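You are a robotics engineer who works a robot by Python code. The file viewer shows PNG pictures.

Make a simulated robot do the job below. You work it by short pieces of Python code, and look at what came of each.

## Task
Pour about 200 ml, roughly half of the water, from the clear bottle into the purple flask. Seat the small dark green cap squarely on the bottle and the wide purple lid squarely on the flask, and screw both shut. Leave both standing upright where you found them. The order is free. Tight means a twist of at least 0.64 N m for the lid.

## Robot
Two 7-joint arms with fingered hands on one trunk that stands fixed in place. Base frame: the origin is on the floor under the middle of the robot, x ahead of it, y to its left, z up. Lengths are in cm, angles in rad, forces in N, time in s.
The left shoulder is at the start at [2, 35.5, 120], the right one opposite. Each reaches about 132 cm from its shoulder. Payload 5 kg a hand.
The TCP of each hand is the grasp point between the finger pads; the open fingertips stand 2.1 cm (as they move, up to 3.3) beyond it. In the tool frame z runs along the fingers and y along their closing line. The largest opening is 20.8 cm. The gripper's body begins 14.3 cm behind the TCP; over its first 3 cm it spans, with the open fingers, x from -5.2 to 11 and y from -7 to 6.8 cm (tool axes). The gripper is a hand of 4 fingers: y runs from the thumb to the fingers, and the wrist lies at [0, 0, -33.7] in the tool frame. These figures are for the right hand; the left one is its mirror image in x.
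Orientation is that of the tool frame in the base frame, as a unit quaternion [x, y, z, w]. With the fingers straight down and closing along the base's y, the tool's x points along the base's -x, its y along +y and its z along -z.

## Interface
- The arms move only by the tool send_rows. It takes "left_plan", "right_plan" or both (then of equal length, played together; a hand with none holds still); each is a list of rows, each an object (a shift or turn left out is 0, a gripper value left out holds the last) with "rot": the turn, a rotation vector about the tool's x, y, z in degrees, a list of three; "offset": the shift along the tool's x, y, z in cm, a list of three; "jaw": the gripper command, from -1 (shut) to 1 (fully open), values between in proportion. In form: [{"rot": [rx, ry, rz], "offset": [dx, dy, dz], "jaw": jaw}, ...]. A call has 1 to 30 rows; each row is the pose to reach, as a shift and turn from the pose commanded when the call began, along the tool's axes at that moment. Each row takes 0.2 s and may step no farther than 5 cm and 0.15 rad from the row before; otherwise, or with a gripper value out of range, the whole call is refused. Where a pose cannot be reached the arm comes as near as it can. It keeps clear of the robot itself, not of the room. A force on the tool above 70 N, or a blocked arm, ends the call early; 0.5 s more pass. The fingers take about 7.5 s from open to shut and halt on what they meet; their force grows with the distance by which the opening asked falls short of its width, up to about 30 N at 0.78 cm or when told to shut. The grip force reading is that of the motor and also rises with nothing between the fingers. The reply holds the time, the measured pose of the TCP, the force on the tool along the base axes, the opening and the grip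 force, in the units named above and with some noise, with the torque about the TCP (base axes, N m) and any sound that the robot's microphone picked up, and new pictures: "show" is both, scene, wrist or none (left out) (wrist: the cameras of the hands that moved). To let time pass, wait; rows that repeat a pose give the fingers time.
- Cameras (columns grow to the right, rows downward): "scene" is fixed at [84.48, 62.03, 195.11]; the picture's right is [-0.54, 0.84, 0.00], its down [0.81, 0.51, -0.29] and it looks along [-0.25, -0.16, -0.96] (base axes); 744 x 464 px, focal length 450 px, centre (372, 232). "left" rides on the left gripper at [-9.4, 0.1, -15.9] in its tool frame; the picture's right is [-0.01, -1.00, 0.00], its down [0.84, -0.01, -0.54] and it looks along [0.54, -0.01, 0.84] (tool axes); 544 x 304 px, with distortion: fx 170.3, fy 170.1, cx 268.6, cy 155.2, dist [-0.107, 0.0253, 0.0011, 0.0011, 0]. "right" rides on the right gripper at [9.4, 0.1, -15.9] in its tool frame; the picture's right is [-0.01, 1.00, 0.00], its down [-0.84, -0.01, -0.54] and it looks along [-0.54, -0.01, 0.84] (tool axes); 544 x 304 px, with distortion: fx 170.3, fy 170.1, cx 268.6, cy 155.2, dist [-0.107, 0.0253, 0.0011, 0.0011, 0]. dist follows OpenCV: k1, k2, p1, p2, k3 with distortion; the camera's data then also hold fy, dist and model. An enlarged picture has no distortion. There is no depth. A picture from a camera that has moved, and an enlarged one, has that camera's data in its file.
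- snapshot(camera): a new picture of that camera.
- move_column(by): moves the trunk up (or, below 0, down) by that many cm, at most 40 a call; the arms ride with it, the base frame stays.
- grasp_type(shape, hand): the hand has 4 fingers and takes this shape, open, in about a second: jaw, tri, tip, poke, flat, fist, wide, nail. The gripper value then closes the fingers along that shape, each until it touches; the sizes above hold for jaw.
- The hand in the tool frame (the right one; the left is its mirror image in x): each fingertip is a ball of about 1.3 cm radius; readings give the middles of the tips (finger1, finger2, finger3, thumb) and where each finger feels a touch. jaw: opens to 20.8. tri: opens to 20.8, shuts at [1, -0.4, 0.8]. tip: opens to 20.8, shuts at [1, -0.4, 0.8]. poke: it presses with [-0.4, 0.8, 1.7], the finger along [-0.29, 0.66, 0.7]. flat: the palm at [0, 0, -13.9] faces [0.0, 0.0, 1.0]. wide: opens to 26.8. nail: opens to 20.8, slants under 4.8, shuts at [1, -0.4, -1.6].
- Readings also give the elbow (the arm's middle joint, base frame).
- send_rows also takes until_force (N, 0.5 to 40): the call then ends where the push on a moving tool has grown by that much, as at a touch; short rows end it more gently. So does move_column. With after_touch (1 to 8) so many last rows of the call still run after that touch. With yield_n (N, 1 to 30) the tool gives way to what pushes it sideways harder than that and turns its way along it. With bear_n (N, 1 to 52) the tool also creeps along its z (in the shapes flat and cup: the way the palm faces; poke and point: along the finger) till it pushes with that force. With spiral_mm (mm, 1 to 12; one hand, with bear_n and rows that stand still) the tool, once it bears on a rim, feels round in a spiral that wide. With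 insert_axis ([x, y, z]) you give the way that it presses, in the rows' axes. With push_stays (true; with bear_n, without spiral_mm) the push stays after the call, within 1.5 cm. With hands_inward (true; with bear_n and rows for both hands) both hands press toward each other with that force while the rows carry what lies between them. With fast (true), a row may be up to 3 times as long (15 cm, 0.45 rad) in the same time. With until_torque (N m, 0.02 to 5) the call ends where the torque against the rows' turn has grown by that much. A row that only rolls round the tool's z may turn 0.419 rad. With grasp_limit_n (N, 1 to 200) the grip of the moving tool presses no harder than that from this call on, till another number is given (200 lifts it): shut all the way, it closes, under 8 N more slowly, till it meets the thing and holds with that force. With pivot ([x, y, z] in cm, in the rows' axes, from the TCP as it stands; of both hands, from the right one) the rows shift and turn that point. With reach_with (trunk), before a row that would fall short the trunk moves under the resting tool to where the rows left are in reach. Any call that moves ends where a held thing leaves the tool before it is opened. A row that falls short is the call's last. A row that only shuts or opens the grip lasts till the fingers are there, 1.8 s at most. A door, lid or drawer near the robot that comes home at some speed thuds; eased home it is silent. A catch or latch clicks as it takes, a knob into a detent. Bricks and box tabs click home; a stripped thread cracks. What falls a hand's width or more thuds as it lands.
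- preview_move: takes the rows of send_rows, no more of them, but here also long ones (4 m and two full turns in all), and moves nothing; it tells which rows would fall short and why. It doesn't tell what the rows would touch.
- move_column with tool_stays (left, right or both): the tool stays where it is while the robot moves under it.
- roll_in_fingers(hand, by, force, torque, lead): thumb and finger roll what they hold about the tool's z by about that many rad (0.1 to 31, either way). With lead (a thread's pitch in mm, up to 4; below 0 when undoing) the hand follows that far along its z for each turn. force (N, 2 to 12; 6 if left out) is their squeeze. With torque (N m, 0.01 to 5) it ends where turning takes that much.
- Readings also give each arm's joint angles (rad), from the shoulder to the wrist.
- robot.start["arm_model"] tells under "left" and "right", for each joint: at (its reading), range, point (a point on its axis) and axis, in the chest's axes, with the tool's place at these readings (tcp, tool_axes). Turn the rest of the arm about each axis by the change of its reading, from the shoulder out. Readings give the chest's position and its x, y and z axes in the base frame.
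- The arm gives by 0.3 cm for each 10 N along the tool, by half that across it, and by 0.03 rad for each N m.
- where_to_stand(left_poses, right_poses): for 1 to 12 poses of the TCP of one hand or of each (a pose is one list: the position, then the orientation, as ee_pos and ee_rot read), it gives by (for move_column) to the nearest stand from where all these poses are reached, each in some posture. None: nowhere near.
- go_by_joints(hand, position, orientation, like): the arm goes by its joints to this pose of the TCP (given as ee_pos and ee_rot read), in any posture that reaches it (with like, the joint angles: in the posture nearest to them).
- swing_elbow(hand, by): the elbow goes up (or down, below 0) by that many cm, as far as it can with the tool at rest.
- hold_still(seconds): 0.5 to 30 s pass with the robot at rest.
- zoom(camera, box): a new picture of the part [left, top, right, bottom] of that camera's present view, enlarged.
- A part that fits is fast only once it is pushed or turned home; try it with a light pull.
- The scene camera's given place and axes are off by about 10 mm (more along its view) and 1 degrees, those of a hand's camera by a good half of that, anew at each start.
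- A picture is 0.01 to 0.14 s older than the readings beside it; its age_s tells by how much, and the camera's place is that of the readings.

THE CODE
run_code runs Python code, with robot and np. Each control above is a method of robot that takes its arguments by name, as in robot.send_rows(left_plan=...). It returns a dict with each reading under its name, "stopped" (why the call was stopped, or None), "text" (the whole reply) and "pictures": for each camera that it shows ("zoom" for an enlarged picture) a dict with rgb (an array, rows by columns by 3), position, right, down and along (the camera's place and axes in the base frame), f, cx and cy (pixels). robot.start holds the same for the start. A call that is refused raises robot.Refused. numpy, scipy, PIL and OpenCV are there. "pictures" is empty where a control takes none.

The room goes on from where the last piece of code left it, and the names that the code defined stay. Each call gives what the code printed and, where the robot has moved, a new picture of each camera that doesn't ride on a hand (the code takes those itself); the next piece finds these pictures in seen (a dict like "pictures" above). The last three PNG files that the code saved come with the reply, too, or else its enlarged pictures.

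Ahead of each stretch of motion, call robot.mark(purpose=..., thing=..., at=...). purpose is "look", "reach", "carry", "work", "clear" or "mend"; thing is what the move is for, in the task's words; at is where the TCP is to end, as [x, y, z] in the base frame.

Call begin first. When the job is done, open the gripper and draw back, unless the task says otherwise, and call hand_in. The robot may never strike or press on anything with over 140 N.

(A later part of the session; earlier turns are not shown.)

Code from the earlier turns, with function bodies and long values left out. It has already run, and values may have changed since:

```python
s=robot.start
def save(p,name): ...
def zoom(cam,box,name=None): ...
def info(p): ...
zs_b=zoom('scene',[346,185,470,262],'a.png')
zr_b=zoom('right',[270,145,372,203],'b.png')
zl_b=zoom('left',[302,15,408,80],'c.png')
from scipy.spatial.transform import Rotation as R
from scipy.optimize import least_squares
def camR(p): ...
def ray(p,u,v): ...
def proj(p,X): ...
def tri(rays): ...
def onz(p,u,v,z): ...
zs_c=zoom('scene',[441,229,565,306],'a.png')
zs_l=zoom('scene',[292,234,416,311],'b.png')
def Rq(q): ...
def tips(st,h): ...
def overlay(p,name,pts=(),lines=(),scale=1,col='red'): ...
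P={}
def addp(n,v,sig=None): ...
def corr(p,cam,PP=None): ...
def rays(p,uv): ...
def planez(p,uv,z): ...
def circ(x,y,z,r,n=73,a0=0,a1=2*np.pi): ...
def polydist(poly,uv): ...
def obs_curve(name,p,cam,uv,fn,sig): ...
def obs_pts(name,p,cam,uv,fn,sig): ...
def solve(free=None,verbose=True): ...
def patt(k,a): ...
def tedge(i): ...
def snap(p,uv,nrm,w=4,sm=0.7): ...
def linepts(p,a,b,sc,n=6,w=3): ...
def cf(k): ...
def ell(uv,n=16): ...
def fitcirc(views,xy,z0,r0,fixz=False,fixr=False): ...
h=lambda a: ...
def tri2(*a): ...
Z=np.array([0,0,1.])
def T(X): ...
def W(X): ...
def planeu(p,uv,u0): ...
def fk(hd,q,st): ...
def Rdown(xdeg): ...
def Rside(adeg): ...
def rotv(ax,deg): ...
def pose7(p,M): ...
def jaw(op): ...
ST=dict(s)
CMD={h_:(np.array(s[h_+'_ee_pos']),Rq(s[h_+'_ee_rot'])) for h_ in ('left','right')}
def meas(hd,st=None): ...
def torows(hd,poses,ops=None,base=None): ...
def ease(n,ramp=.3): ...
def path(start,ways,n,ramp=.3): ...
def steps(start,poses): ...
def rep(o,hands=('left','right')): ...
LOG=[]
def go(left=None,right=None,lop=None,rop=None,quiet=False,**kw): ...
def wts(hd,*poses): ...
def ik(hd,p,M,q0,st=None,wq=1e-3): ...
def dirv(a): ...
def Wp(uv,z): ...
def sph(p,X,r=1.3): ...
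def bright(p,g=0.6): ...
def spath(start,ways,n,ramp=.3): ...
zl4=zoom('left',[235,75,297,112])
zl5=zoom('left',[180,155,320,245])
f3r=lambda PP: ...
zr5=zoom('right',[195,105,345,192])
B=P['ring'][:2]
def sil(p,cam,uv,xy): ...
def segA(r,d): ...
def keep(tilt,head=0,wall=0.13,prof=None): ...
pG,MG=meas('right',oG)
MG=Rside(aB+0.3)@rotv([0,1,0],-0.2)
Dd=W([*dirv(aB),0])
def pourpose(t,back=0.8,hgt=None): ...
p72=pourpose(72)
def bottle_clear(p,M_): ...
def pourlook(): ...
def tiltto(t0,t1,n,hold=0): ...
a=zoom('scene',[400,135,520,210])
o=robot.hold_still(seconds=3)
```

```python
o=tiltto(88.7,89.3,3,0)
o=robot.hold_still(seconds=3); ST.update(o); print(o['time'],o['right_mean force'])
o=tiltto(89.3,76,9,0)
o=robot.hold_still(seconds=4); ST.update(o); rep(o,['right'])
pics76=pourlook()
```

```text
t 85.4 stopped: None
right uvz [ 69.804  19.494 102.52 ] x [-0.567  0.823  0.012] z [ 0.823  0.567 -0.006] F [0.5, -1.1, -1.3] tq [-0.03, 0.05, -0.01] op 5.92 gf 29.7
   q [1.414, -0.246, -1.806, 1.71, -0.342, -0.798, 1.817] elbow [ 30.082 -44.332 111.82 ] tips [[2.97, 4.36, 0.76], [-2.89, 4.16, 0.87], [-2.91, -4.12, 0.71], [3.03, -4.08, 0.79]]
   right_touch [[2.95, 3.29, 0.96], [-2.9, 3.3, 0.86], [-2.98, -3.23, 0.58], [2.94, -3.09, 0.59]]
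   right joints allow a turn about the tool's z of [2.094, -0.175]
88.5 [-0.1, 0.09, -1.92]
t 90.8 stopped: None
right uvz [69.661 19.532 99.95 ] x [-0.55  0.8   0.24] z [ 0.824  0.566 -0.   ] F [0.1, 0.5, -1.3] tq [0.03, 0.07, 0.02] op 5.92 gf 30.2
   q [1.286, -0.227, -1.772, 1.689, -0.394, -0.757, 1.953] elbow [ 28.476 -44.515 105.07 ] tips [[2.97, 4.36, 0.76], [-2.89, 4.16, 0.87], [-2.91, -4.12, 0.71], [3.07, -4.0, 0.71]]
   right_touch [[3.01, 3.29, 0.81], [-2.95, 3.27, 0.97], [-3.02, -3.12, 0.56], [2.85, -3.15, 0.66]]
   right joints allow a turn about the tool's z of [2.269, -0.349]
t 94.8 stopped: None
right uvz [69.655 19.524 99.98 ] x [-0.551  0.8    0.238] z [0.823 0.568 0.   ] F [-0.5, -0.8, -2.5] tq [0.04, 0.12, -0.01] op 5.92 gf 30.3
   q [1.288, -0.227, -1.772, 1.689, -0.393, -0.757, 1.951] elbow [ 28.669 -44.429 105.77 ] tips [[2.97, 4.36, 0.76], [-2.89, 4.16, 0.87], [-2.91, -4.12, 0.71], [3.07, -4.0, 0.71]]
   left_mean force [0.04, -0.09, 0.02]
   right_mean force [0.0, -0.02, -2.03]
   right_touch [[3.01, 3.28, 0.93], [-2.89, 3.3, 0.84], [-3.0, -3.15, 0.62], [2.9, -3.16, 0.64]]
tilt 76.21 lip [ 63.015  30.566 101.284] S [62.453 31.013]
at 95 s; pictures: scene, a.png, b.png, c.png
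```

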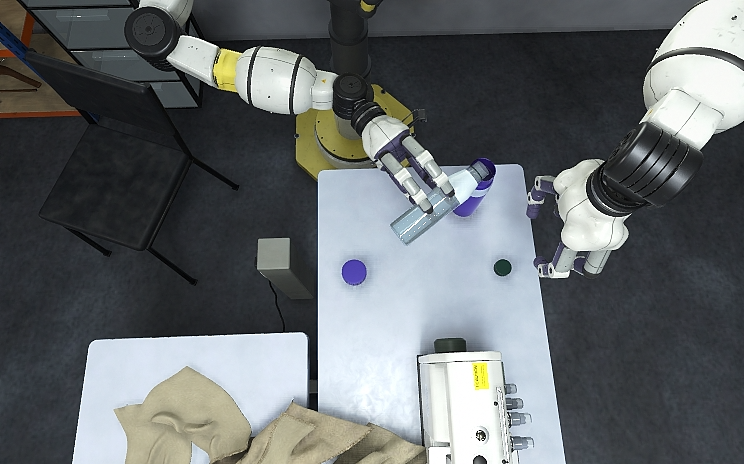

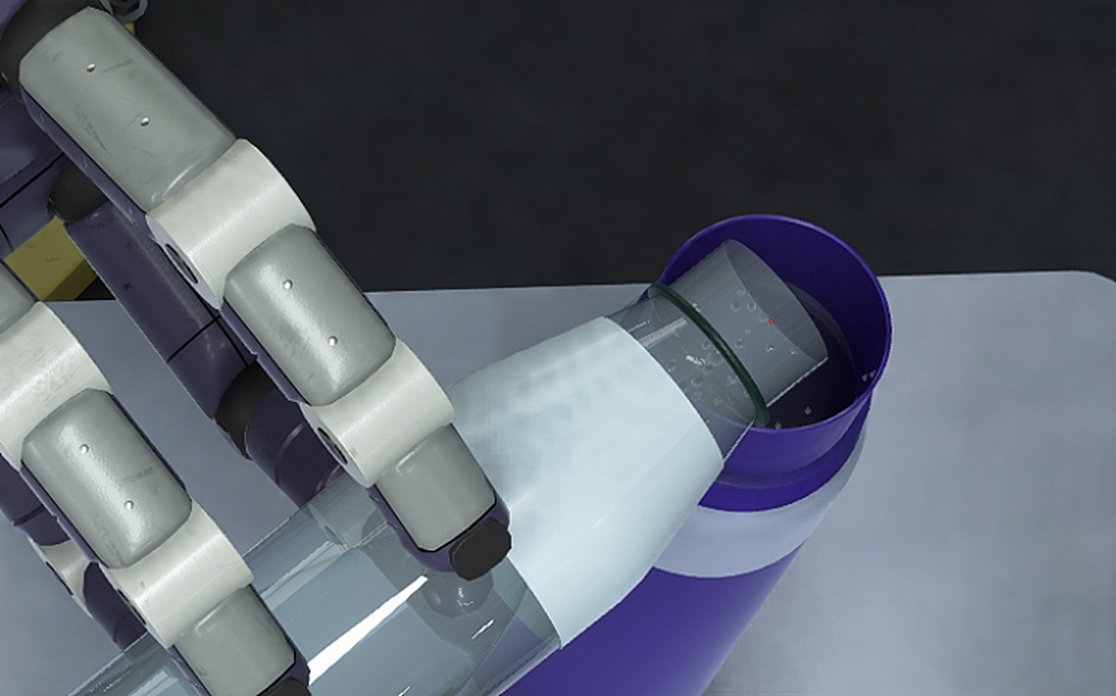

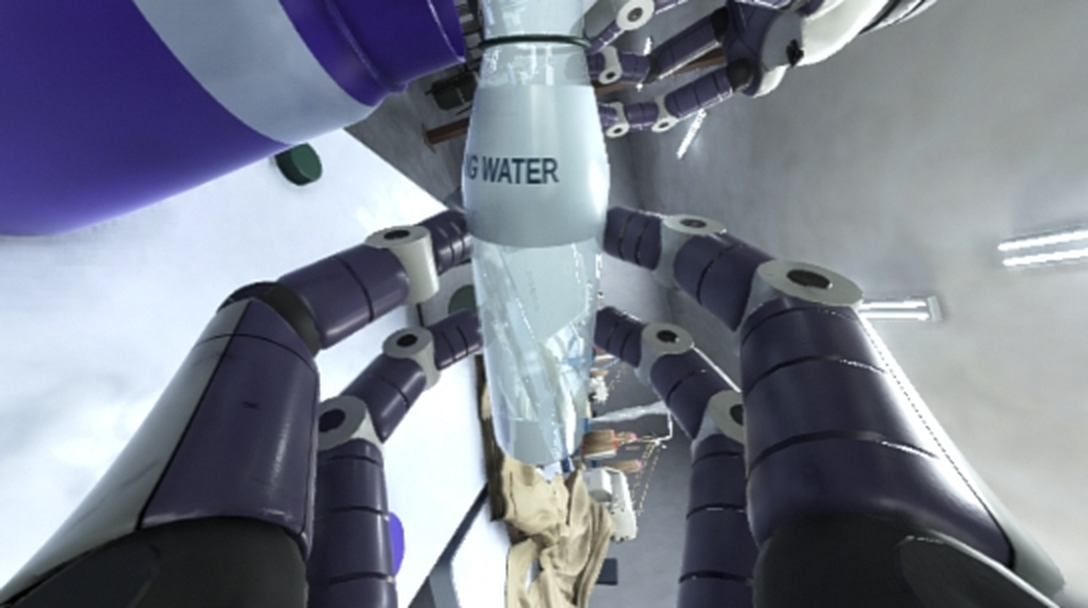

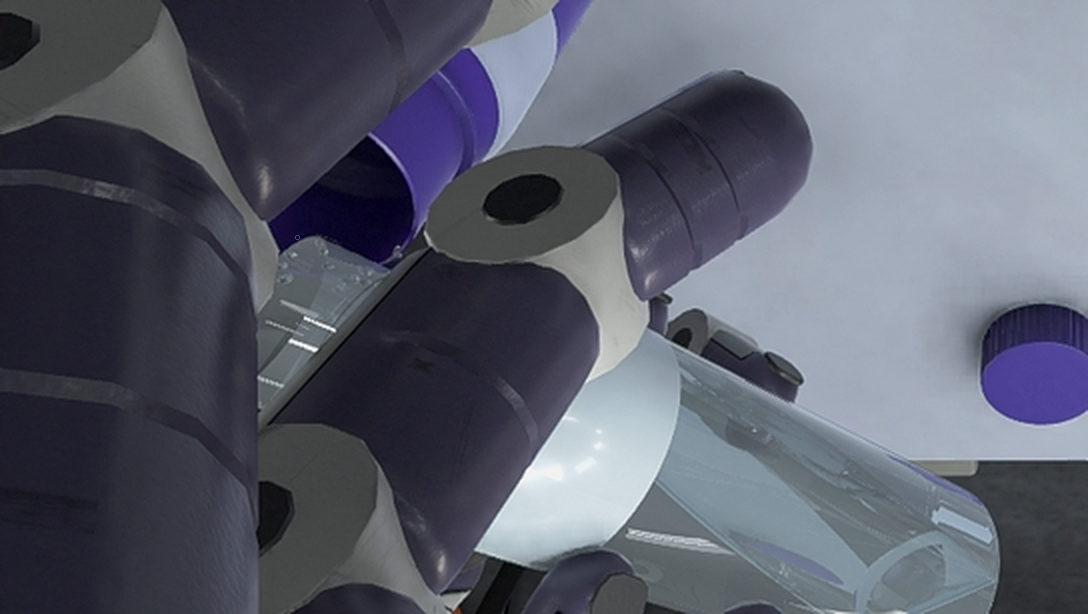

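```python
robot.mark(purpose='carry',thing='clear bottle',at=[float(a) for a in pG])
ways=[(pG+0.45*(p72[0]-pG)*[1,1,0]+[0,0,9],rotv(Dd,-35)@MG),(pG+[0,0,2.8],MG),(pG+[0,0,0.7],MG)]
pl=path(CMD['right'],ways,22); print(steps(CMD['right'],pl),[bottle_clear(*a) for a in pl])
o=go(right=pl)
o=go(right=path(CMD['right'],[(pG-[0,0,.25],MG)],7,ramp=.1),until_force=3,show='wrist')
Rw=o['pictures']['right']
zs5=zoom('scene',[345,150,521,260]); overlay(corr(zs5,'scene'),'b.png',lines=[circ(*P['ring']),f3r(P)],scale=1.5)
zrw=zoom('right',[195,150,345,240]); overlay(corr(zrw,'right'),'a.png',lines=[circ(*B,88.13,3.17)],scale=2)
zrg2=zoom('right',[220,0,315,54]); overlay(corr(zrg2,'right'),'c.png',lines=[circ(*P['ring'])],scale=2)
```

```text
(np.float64(1.04), 0.109) [(0.95, 18.0), (1.21, 17.65), (1.62, 17.07), (2.16, 16.3), (2.79, 15.37), (3.48, 14.34), (4.18, 13.29), (4.86, 12.25), (5.57, 11.25), (6.27, 10.3), (7.0, 9.4), (7.81, 8.53), (8.75, 7.68), (9.55, 6.87), (10.34, 6.12), (11.05, 5.37), (11.61, 4.57), (11.96, 3.69), (12.06, 2.79), (12.06, 1.75), (12.06, 0.95), (12.06, 0.69)]
t 99.5 stopped: None
right uvz [70.344 13.517 88.42 ] x [-0.     0.004  1.   ] z [ 0.819  0.574 -0.002] F [-0.6, -0.4, -1.6] tq [-0.01, 0.01, 0.02] op 5.91 gf 29.7
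   q [0.684, -0.094, -1.405, 1.618, -0.309, -0.38, 2.519] elbow [ 12.994 -41.654  81.19 ] tips [[2.97, 4.36, 0.76], [-2.89, 4.16, 0.87], [-2.91, -4.12, 0.71], [3.07, -4.0, 0.71]]
   right_touch [[3.04, 3.31, 0.93], [-2.89, 3.3, 0.84], [-3.02, -3.14, 0.6], [2.92, -2.96, 0.61]]
   right joints allow a turn about the tool's z of [1.92, -2.618]
t 101.4 stopped: stopped in row 7 (right hand): the force on the tool changed by as much as was asked; the commanded pose now lies on the row's line, as far along as the tool got
right uvz [70.275 13.699 88.02 ] x [-0.001  0.004  1.   ] z [ 0.818  0.575 -0.001] F [0.4, -0.6, 0.3] tq [0.03, -0.02, 0.0] op 5.91 gf 30.3
   q [0.675, -0.096, -1.401, 1.613, -0.316, -0.374, 2.513] elbow [ 12.49  -41.416  80.89 ] tips [[2.97, 4.36, 0.76], [-2.89, 4.16, 0.87], [-2.91, -4.12, 0.71], [3.07, -4.0, 0.71]]
   right_touch [[3.0, 3.32, 0.95], [-2.88, 3.23, 1.0], [-2.98, -3.27, 0.61], [2.93, -3.05, 0.63]]
   right joints allow a turn about the tool's z of [1.92, -2.618]
   stopped in row 7 (right hand) the force on the tool changed by as much as was asked; the commanded pose now lies on the row's line, as far along as the tool got
at 101 s; pictures: scene, b.png, a.png, c.png
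```

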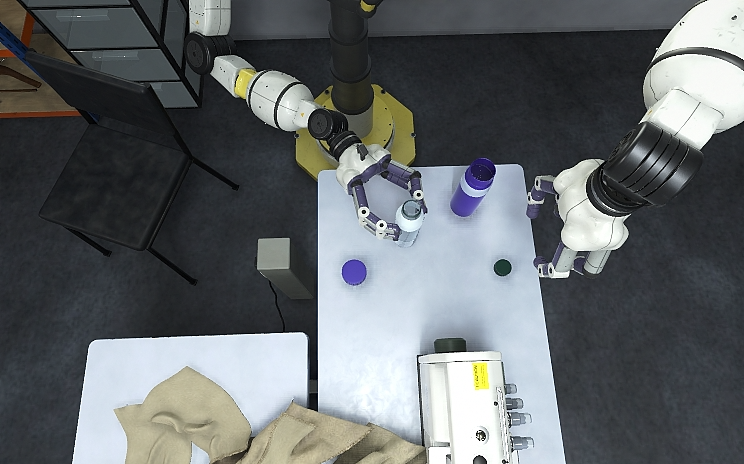

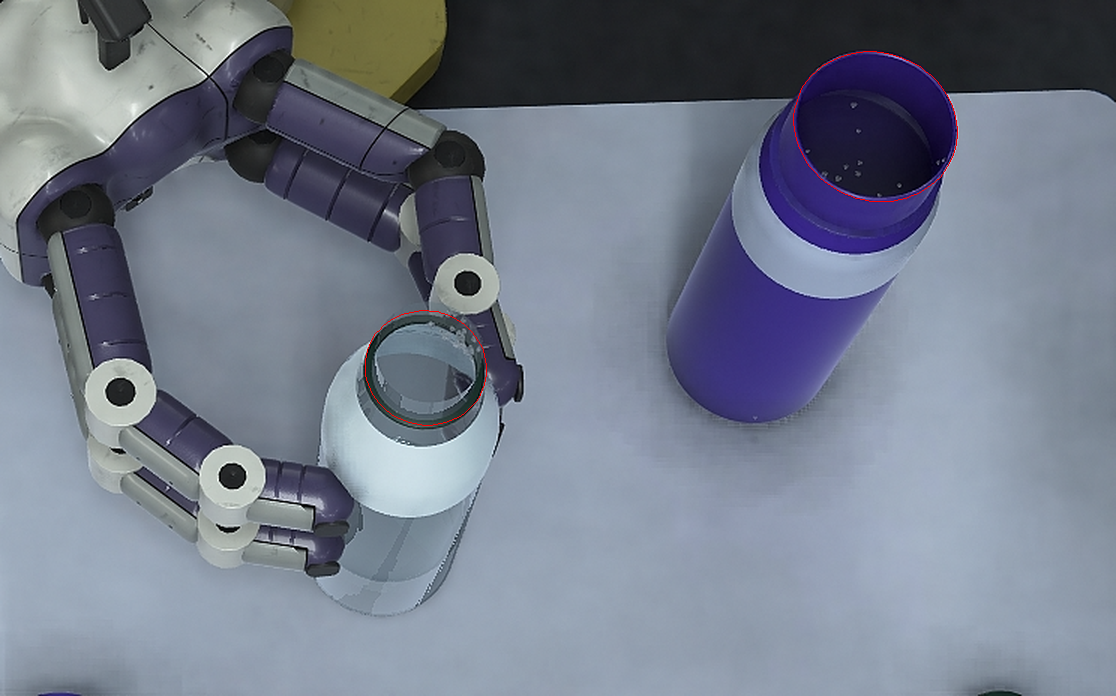

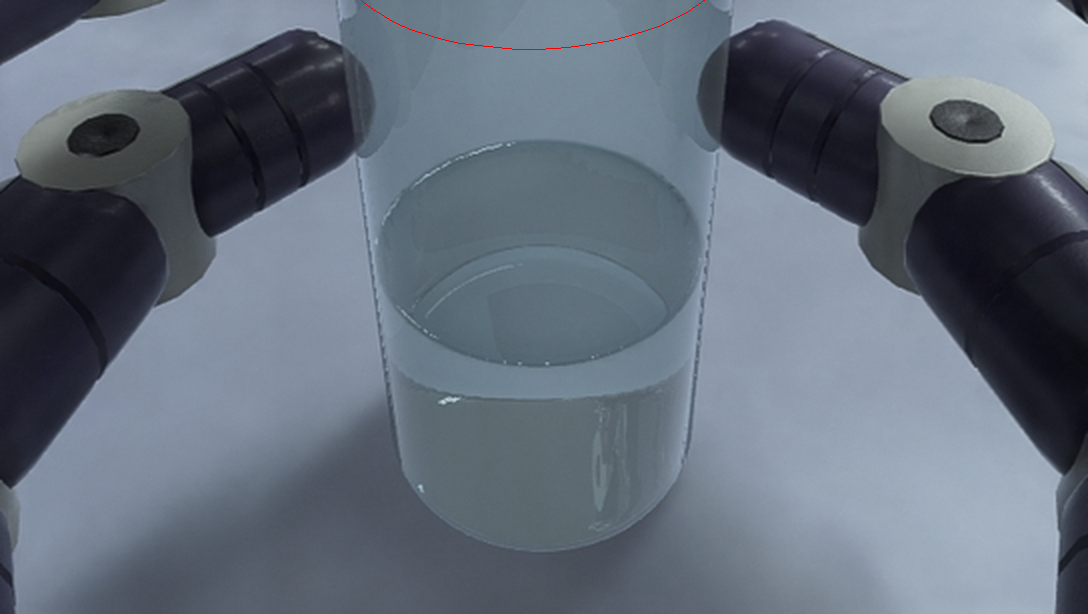

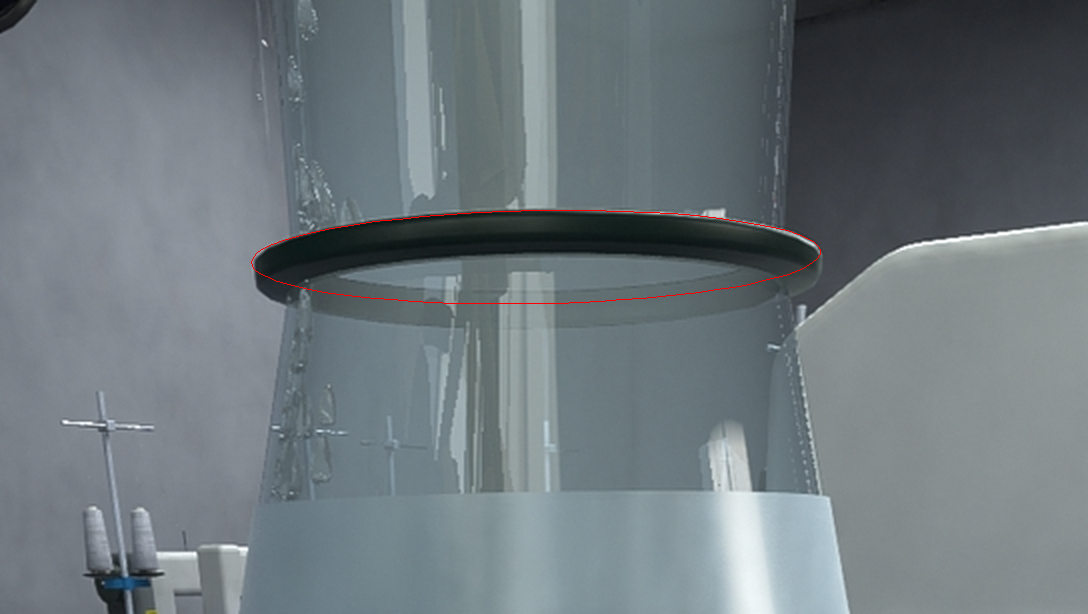

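```python
w,e=fitcirc([(zrw,'right',h([(377,255),(702,250),(535,139),(535,366),(420,333),(650,339)]))],B,82,3.17); print(w,e,'poured ml',np.pi*3.19**2*(88.13-w[0]),'left',np.pi*3.19**2*(w[0]-76.3))
zs_b2=zoom('scene',[346,185,470,262])
def fitxy(p,cam,z,r,xy0,w=4,a0=0,a1=2*np.pi,n=60,minst=0,it=3,freer=True):
    c=corr(p,cam); x=np.array([*xy0,r])
    for _ in range(it):
        uv=proj(c,circ(x[0],x[1],z,x[2],n,a0,a1)); uo=proj(c,circ(x[0],x[1],z,x[2]+.05,n,a0,a1)); nr=uo-uv; nr/=np.linalg.norm(nr,axis=1)[:,None]
        e,st=snap(p,uv,nr,w); e=e[st>minst]
        o_=least_squares(lambda y:np.r_[polydist(proj(c,circ(y[0],y[1],z,y[2])),e),(y[2]-r)*(0.1 if freer else 1000)],x,loss='cauchy',f_scale=.7); x=o_.x; w=max(2,w*.7)
    return x,round(float(np.median(np.abs(o_.fun))),2),len(e)
for p in (zs_b,zs_b2):
    x,e,n=fitxy(p,'scene',98.8,2.2,B,w=3.5); print('ring',T([x[0],x[1],0]),x[2],e,n)
    x,e,n=fitxy(p,'scene',76.4,3.3,B,w=4,a0=-.9,a1=1.5,freer=False); print('bottom',T([x[0],x[1],0]),x[2],e,n)
Ls=[circ(*P['ring']),circ(*B,76.4,3.3),circ(*B,100.82,1.9)]
overlay(corr(zs_b,'scene'),'a.png',lines=Ls,scale=1.5);overlay(corr(zs_b2,'scene'),'b.png',lines=Ls,scale=1.5)
rep(ST,['left'])
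Cc=P['cap'][:2];Lc=P['lid'][:2]
print('cap bottom',fitcirc([(zs_c,'scene',[(315,237),(365,286),(330,270)]),(zl4,'left',h([(537,185),(470,207),(605,208)])),(zr5,'right',h([(200,194),(245,178)]))],Cc,76,2.2),P['cap'])
print('lid bottom',fitcirc([(zs_l,'scene',[(373,311),(320,289),(425,287)]),(zr_b,'right',h([(205,205),(125,262),(155,218),(255,222)])),(zl_b,'left',h([(604,225),(660,291),(640,125)])),(zl5,'left',h([(652,240)]))],Lc,76.6,3.3),P['lid'])
```

```text
[81.521  3.184] 0.62 poured ml 211.29802521167332 left 166.8971494442946
ring [70.975 13.952  0.   ] 2.2069977016209608 0.12 60
bottom [70.971 13.996  0.   ] 3.299949433258314 0.45 60
ring [71.086 13.868  0.   ] 2.2047048989065336 0.18 60
bottom [71.043 13.944  0.   ] 3.2999759296411604 0.61 60
t 101.4 stopped: stopped in row 7 (right hand): the force on the tool changed by as much as was asked; the commanded pose now lies on the row's line, as far along as the tool got
left uvz [ 81.256  41.085 108.16 ] x [-0.001 -1.    -0.001] z [-0.003  0.001 -1.   ] F [0.5, -0.8, 0.4] tq [-0.03, -0.03, 0.01] op 8.12 gf 0.2
   q [0.351, 2.115, -0.36, 1.861, -1.072, 1.47, 0.672] elbow [ 42.361  67.789 144.66 ] tips [[-2.9, 5.29, 0.79], [2.82, 5.31, 0.8], [2.91, -5.3, 0.86], [-2.98, -5.27, 0.88]]
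   left joints allow a turn about the tool's z of [3.84, -2.618]
   left_mean force [0.04, -0.09, 0.02]
   left_touch [[-2.46, 2.96, 0.82], [2.43, 2.7, 0.74], [2.43, -2.6, 0.71], [-2.52, -2.71, 0.79]]
   right_mean force [0.0, -0.02, -2.03]
   stopped in row 9 (left hand) the held thing left the tool; the commanded pose is now the measured one
   stopped in row 6 (left hand) the force on the tool changed by as much as was asked; the commanded pose now lies on the row's line, as far along as the tool got
   right joints allow a turn about the tool's z of [1.92, -2.618]
   right_touch [[3.0, 3.32, 0.95], [-2.88, 3.23, 1.0], [-2.98, -3.27, 0.61], [2.93, -3.05, 0.63]]
   stopped in row 7 (right hand) the force on the tool changed by as much as was asked; the commanded pose now lies on the row's line, as far along as the tool got
cap bottom (array([76.03,  2.19]), 0.72) [44.295 78.745 78.017  2.169]
lid bottom (array([76.258,  3.336]), 0.85) [66.923 45.68  78.811  3.269]
at 101 s; pictures: a.png, b.png
```

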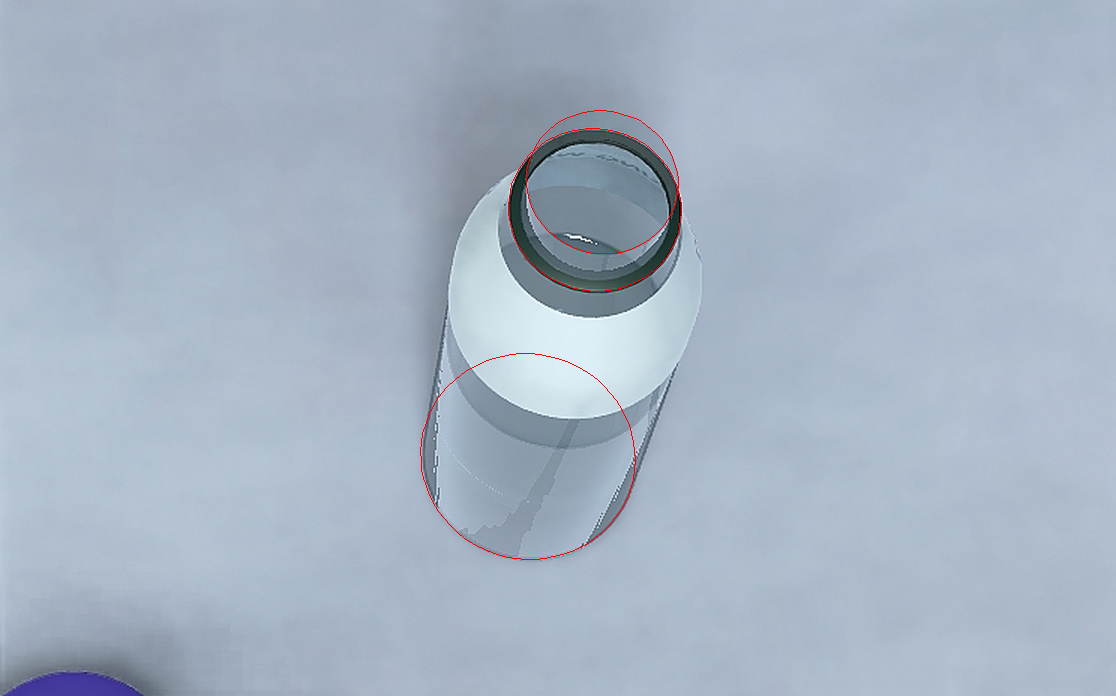

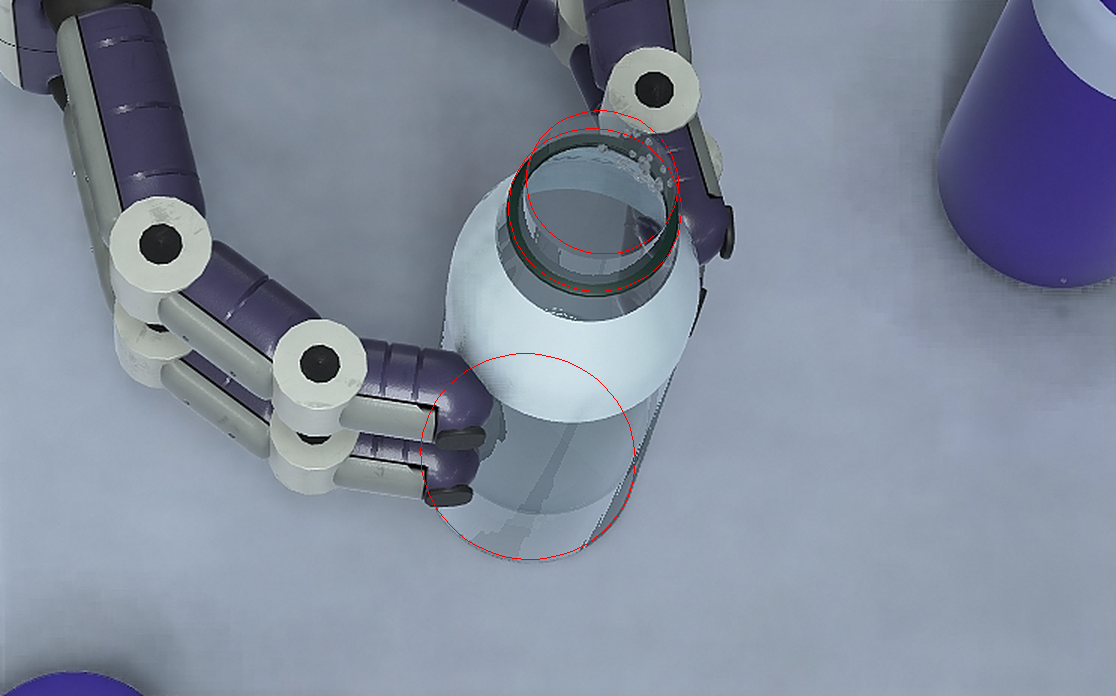

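```python
Ct=T(P['cap'][:3])[:2]; M=Rdown(270); capT=np.array([-2.9,0,0])
CMD['left']=(meas('left')[0],M)
robot.mark(purpose='reach',thing='small dark green cap',at=[float(a) for a in Wp(Ct,78.3)-M@capT])
pl=path(CMD['left'],[(Wp(Ct,80.2)-M@capT,M)],13); print(steps(CMD['left'],pl))
o=go(left=pl,lop=5.6)
zc=zoom('left',[205,85,335,160]); c=corr(zc,'left')
x,e,n=fitxy(zc,'left',78.02,2.17,Cc,w=8); print(T([x[0],x[1],0]),x[2],e,n)
overlay(bright(c),'a.png',tips(o,'left'),[circ(*P['cap'])],scale=2)
def toolfromcam(p,hd):
    return p['position']-camR(p)@CT[hd][1].T@CT[hd][0], camR(p)@CT[hd][1].T
CT={}
for hd in ('left','right'):
    a=[(meas(hd,q),q['pictures'][hd]) for q in LOG+[s] if hd in q['pictures']]
    CT[hd]=(np.mean([M_.T@(p['position']-p_) for (p_,M_),p in a],0),R.from_matrix([M_.T@camR(p) for (p_,M_),p in a]).mean().as_matrix())
p_,M_=toolfromcam(zc,'left'); print('tool',T(p_),'cap in tool',M_.T@(np.array([x[0],x[1],78.02])-p_))
zrc=zoom('right',[150,95,270,165]); overlay(bright(corr(zrc,'right')),'b.png',tips(o,'left'),scale=2)
```

```text
(np.float64(2.77), 0.0)
t 104.5 stopped: None
left uvz [80.921 36.996 80.12 ] x [-0.001 -1.    -0.001] z [-0.003  0.001 -1.   ] F [-0.1, 0.4, -0.4] tq [-0.01, -0.02, 0.02] op 5.54 gf 0.0
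   q [0.14, 1.855, -0.496, 1.977, -1.435, 1.147, 0.89] elbow [ 50.938  67.84  132.8  ] tips [[-2.93, 3.96, 0.8], [2.86, 4.08, 0.76], [2.92, -3.98, 0.84], [-2.93, -4.04, 0.86]]
   right_touch [[3.02, 3.28, 0.91], [-2.83, 3.25, 0.93], [-2.98, -3.28, 0.53], [2.88, -3.05, 0.61]]
   left joints allow a turn about the tool's z of [3.84, -2.094]
[81.097 39.738  0.   ] 2.1931779528820847 0.13 60
tool [80.875 36.995 80.209] cap in tool [-2.743 -0.222  2.188]
at 104 s; pictures: scene, a.png, b.png
```

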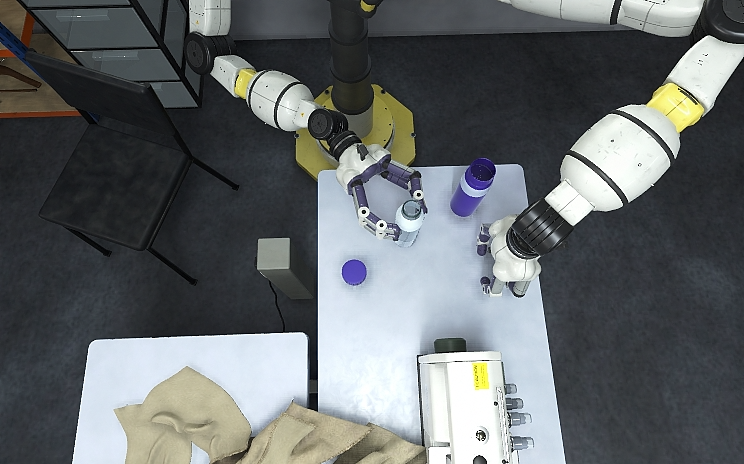

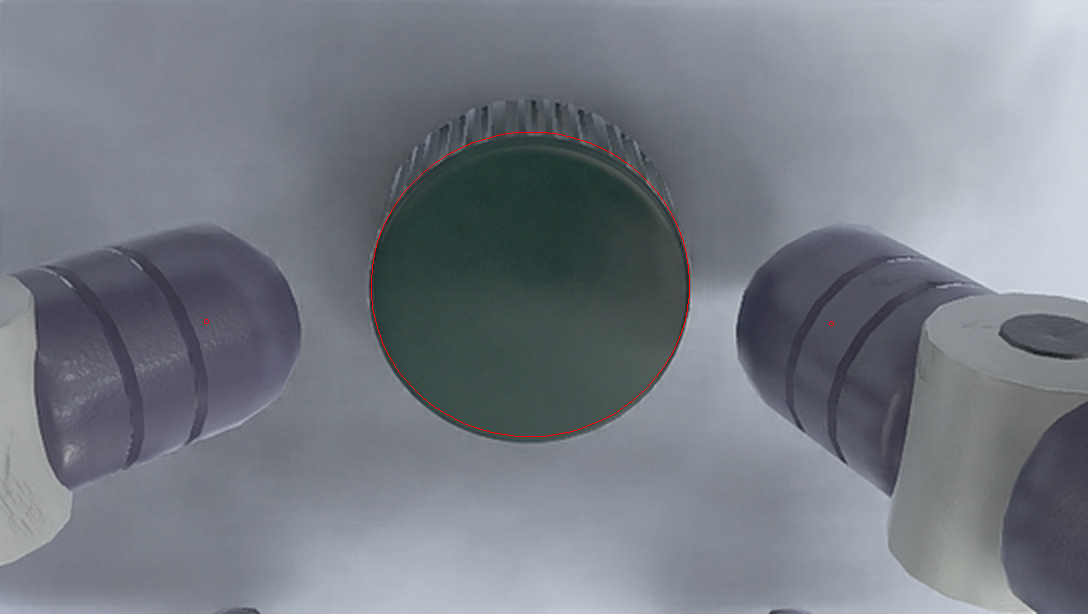

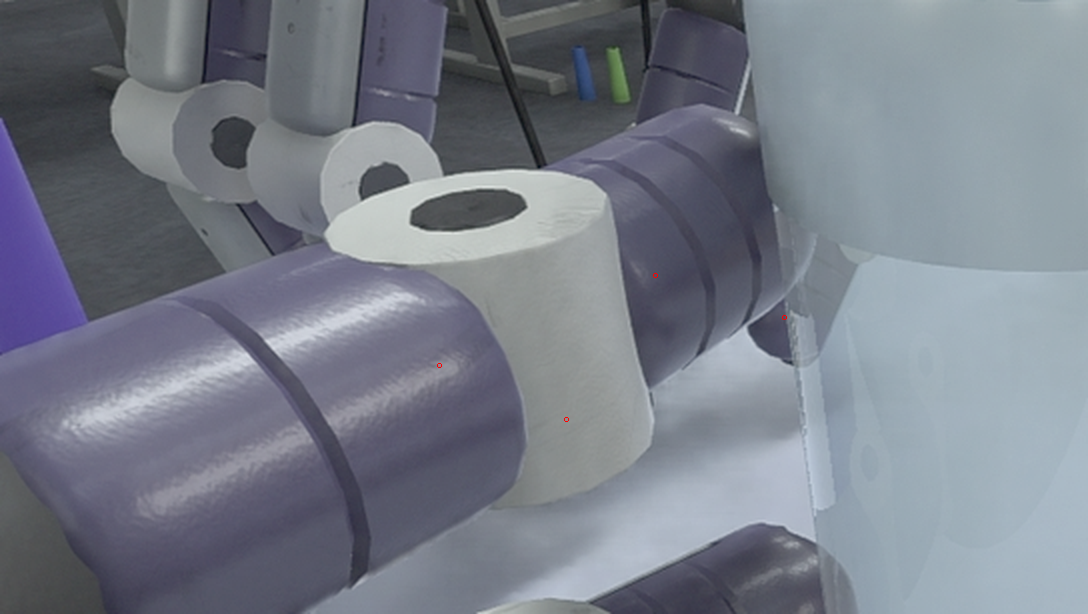

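```python
CMD['left']=(W([80.92,37.0,80.17]),M)
tgt=W([81.09,36.86,0])
zs_=[79.75,79.3,78.9,78.65,78.5,78.35,78.22,78.1]
pl=[(tgt*min(1,(i+1)/3)+CMD['left'][0]*[1,1,0]*(1-min(1,(i+1)/3))+Z*z_,M) for i,z_ in enumerate(zs_)]
o=go(left=pl,lop=4.8,until_force=3)
zc=zoom('left',[205,85,335,160]); c=corr(zc,'left')
x,e,n=fitxy(zc,'left',78.02,2.19,Cc,w=8); print(T([x[0],x[1],0]),x[2],e,n)
p_,M_=toolfromcam(zc,'left'); print('tool',T(p_),'cap in tool',M_.T@(np.array([x[0],x[1],78.02])-p_))
overlay(bright(c),'a.png',tips(o,'left'),[circ(*P['cap'])],scale=2)
a=zoom('scene',[441,235,565,312],'b.png')
```

```text
t 106.6 stopped: stopped in row 8 (left hand): the force on the tool changed by as much as was asked; the commanded pose now lies on the row's line, as far along as the tool got
left uvz [81.198 36.745 78.41 ] x [-0.001 -1.    -0.001] z [-0.003  0.001 -1.   ] F [-0.2, 0.1, -0.5] tq [-0.01, -0.02, 0.01] op 4.85 gf 0.1
   q [0.117, 1.822, -0.485, 1.967, -1.468, 1.145, 0.901] elbow [ 51.676  68.049 131.02 ] tips [[-2.85, 3.63, 0.82], [2.89, 3.57, 0.81], [2.91, -3.69, 0.78], [-3.03, -3.71, 0.82]]
   right_touch [[2.96, 3.34, 0.89], [-2.92, 3.3, 0.91], [-3.02, -3.15, 0.58], [2.86, -3.07, 0.62]]
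   left joints allow a turn about the tool's z of [3.84, -2.094]
   stopped in row 8 (left hand) the force on the tool changed by as much as was asked; the commanded pose now lies on the row's line, as far along as the tool got
[81.052 39.776  0.   ] 2.164701959564399 0.16 60
tool [81.182 36.688 78.157] cap in tool [-3.088  0.132  0.141]
at 107 s; pictures: scene, a.png, b.png
```

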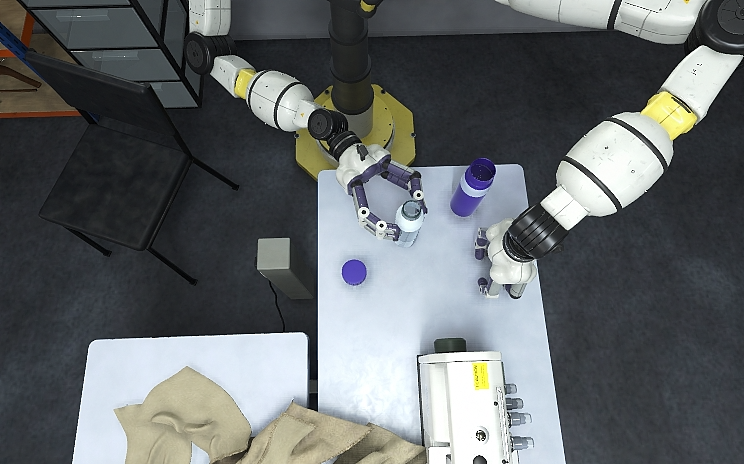

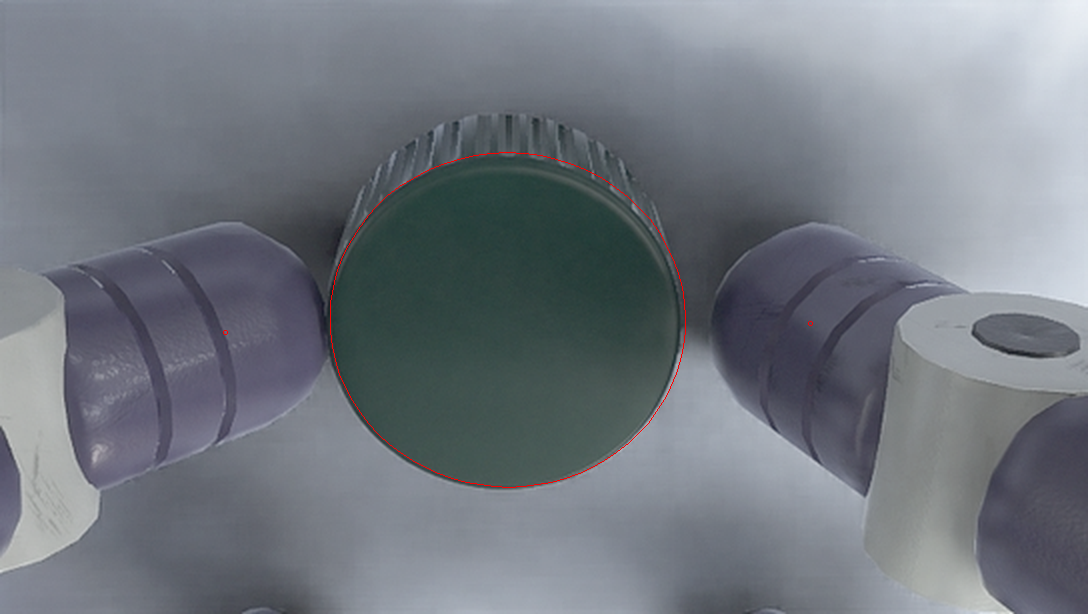

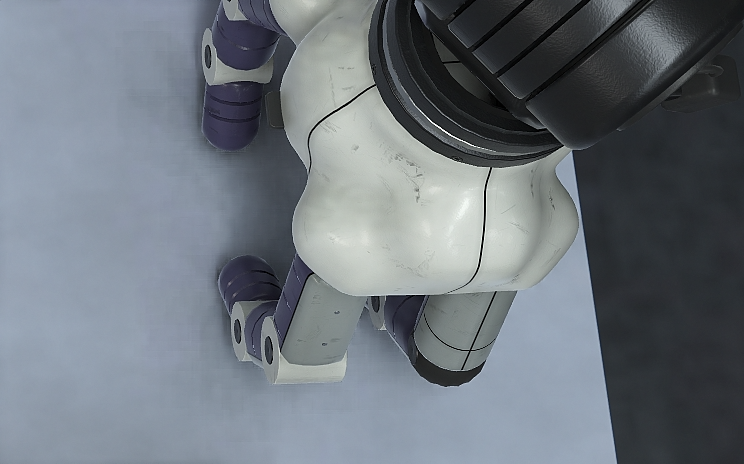

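```python
CMD['left']=(W([81.19,36.72,78.3]),M)
o=go(left=[(W([81.14,36.80,78.33]),M)]*5,lop=0)
print(o['text'])
zc=zoom('left',[205,85,335,160]); c=corr(zc,'left')
x,e,n=fitxy(zc,'left',78.02,2.19,Cc,w=8); print(T([x[0],x[1],0]),x[2],e,n)
p_,M_=toolfromcam(zc,'left'); print('tool',T(p_),'cap in tool',M_.T@(np.array([x[0],x[1],78.02])-p_))
overlay(bright(c),'a.png',tips(o,'left'),[circ(*P['cap']),circ(*Cc,76.03,2.19)],scale=2)
```

```text
t 109.9 stopped: None
left uvz [81.122 36.882 78.3  ] x [-0.001 -1.    -0.001] z [-0.003  0.001 -1.   ] F [0.1, 0.7, 0.0] tq [0.01, -0.02, 0.0] op 2.67 gf 30.2
   q [0.119, 1.826, -0.492, 1.969, -1.466, 1.14, 0.901] elbow [ 51.809  67.872 131.69 ] tips [[-2.9, 3.19, 0.69], [2.93, 0.93, 0.64], [2.88, -0.89, 0.75], [-3.02, -2.87, 0.65]]
   left_mean force [0.41, 0.15, -0.29]
   left_touch [[-3.1, 2.31, 0.64], None, None, [-3.02, -2.12, 0.69]]
   right_mean force [-0.41, 0.05, 0.15]
   right_touch [[2.98, 3.35, 0.84], [-2.96, 3.3, 0.85], [-3.0, -3.13, 0.6], [2.94, -3.1, 0.6]]
   left joints allow a turn about the tool's z of [3.84, -2.094]
time: 109.9
left_ee_pos: [45.97, 76.34, 78.3]
left_ee_rot: [0.885, -0.466, -0.001, 0.001]
left_wrist_force: [0.1, 0.7, 0.0]
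left_mean force: [0.41, 0.15, -0.29]
left_torque: [0.01, -0.02, 0.0]
left_opening: 2.67
left_gripper_force: 30.2
left_shape: jaw
left_fingertips: [[-2.9, 3.19, 0.69], [2.93, 0.93, 0.64], [2.88, -0.89, 0.75], [-3.02, -2.87, 0.65]]
left_touch: [[-3.1, 2.31, 0.64], -, -, [-3.02, -2.12, 0.69]]
left_joint angles: [0.119, 1.826, -0.492, 1.969, -1.466, 1.14, 0.901]
left_elbow: [4.26, 85.28, 131.69]
right_ee_pos: [50.26, 51.08, 87.91]
right_ee_rot: [0.581, 0.405, 0.581, -0.402]
right_wrist_force: [-0.2, -0.9, 0.5]
right_mean force: [-0.41, 0.05, 0.15]
right_torque: [0.0, 0.02, 0.0]
right_opening: 5.91
right_gripper_force: 29.7
right_shape: jaw
right_fingertips: [[2.97, 4.36, 0.76], [-2.89, 4.16, 0.87], [-2.91, -4.12, 0.71], [3.07, -4.0, 0.71]]
right_touch: [[2.98, 3.35, 0.84], [-2.96, 3.3, 0.85], [-3.0, -3.13, 0.6], [2.94, -3.1, 0.6]]
right_joint angles: [0.677, -0.096, -1.401, 1.611, -0.312, -0.374, 2.513]
right_elbow: [33.75, -27.06, 80.89]
left joints allow a turn about the tool's z of: [3.84, -2.094]
trunk travel left (down, up): [-57.7, 4.4]
chest position: [-0.01, -0.02, 120.09]
chest axes: [[1.0, 0.0, -0.0007], [0.0, 1.0, 0.0], [0.0007, 0.0, 1.0]]
[80.947 39.933  0.   ] 2.2010542244266555 0.24 60
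tool [81.021 36.893 78.263] cap in tool [-3.04   0.078  0.245]
at 110 s; pictures: scene, a.png
```

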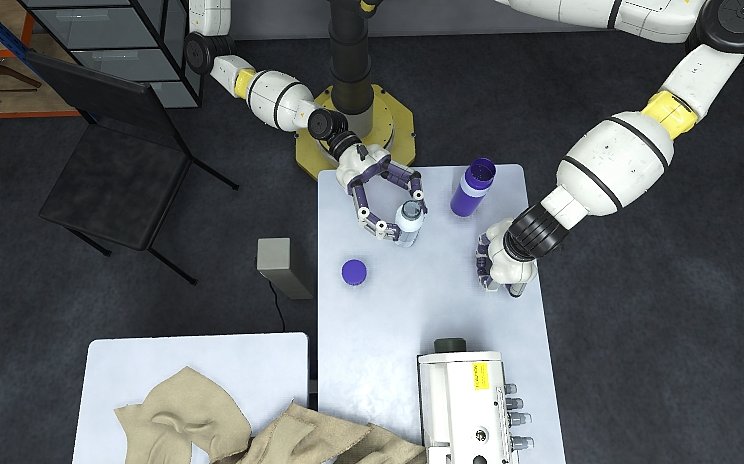

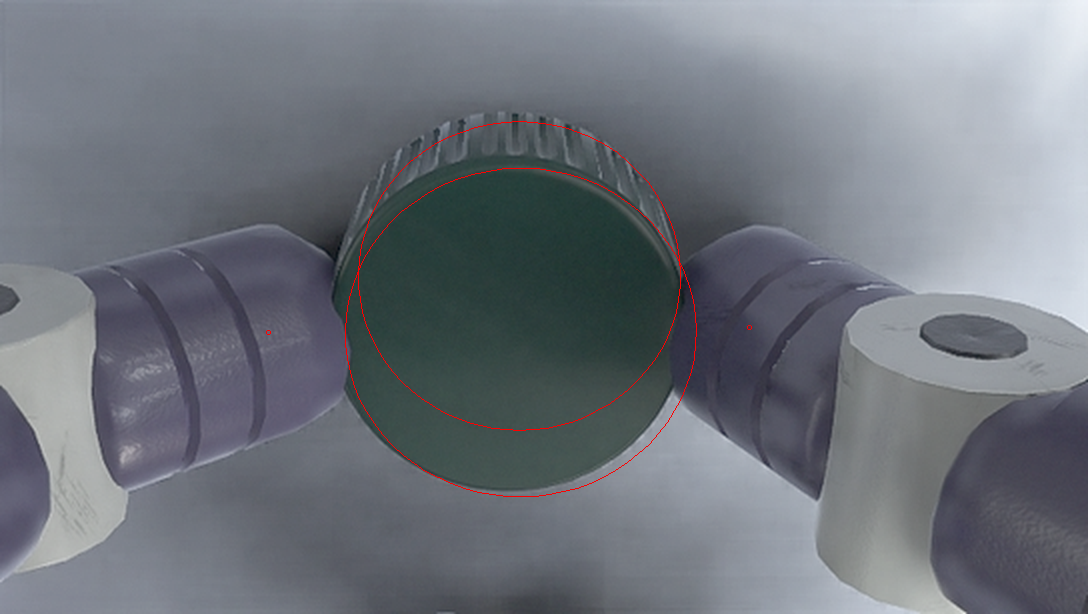

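```python
Bn=np.array([71.06,13.87]); capT=np.array([-3.04,0.08,0]); y0=360
def capat(uv,z,yaw): return (Wp(uv,z)-Rdown(yaw)@capT,Rdown(yaw))
CMD['left']=(W([81.08,36.88,78.29]),M)
robot.mark(purpose='carry',thing='small dark green cap',at=[float(a) for a in capat(Bn,102.3,y0)[0]])
pl=path(CMD['left'],[capat([81,39.9],82,270),capat([80.3,37.5],97,300),capat([76,26],105.5,335),capat(Bn+[.4,.9],105.2,y0-2),capat(Bn,103.9,y0)],24); print(steps(CMD['left'],pl))
pv=robot.preview_move(left_plan=torows('left',pl[1::2]+[capat(Bn,102,y0-a) for a in (0,40,80,120,160,200,240)]))['text']; print(pv)
if pv.startswith('every'):
    o=go(left=pl)
    zc=zoom('left',[205,85,335,160]); c=corr(zc,'left'); Bw=Wp(Bn,0)[:2]
    p_,M_=toolfromcam(zc,'left'); print('tool',T(p_),'cap',T(p_+M_@capT),Bn)
    ct=p_+M_@(capT+[0,0,.25])
    overlay(bright(c),'a.png',tips(o,'left'),[circ(*ct,2.19),circ(*Bw,98.8,2.2),circ(*Bw,100.82,1.9)],scale=2)
    zrc=zoom('right',[200,0,335,76]); overlay(corr(zrc,'right'),'b.png',scale=2)
    a=zoom('scene',[346,170,470,247]); overlay(corr(a,'scene'),'c.png',lines=[circ(*Bw,98.8,2.2)],scale=1.5)
```

```text
(np.float64(2.66), 0.114)
every row is in reach
left fingertips at the last pose, as now bent (base frame): [[52.0, 54.5, 101.3], [45.8, 55.0, 101.3], [45.0, 53.3, 101.3], [49.4, 48.9, 101.3]]
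t 115.0 stopped: None
left uvz [ 74.264  13.906 103.81 ] x [ 1.    -0.005 -0.001] z [-0.001  0.003 -1.   ] F [0.6, -0.7, -0.8] tq [-0.02, 0.02, -0.05] op 2.67 gf 29.7
   q [-0.202, 2.384, 0.127, 2.054, -0.88, 1.127, 2.63] elbow [ 50.615  50.384 155.96 ] tips [[-2.9, 3.19, 0.69], [2.93, 0.93, 0.64], [2.88, -0.89, 0.75], [-3.02, -2.87, 0.65]]
   left_touch [[-3.07, 2.34, 0.73], None, None, [-3.08, -2.1, 0.74]]
   right_touch [[3.04, 3.29, 0.81], [-2.9, 3.32, 0.89], [-3.03, -3.21, 0.57], [2.94, -3.1, 0.5]]
   left joints allow a turn about the tool's z of [5.934, -0.524]
tool [ 74.023  13.973 103.839] cap [ 70.982  13.908 103.836] [71.06 13.87]
at 115 s; pictures: scene, a.png, b.png, c.png
```

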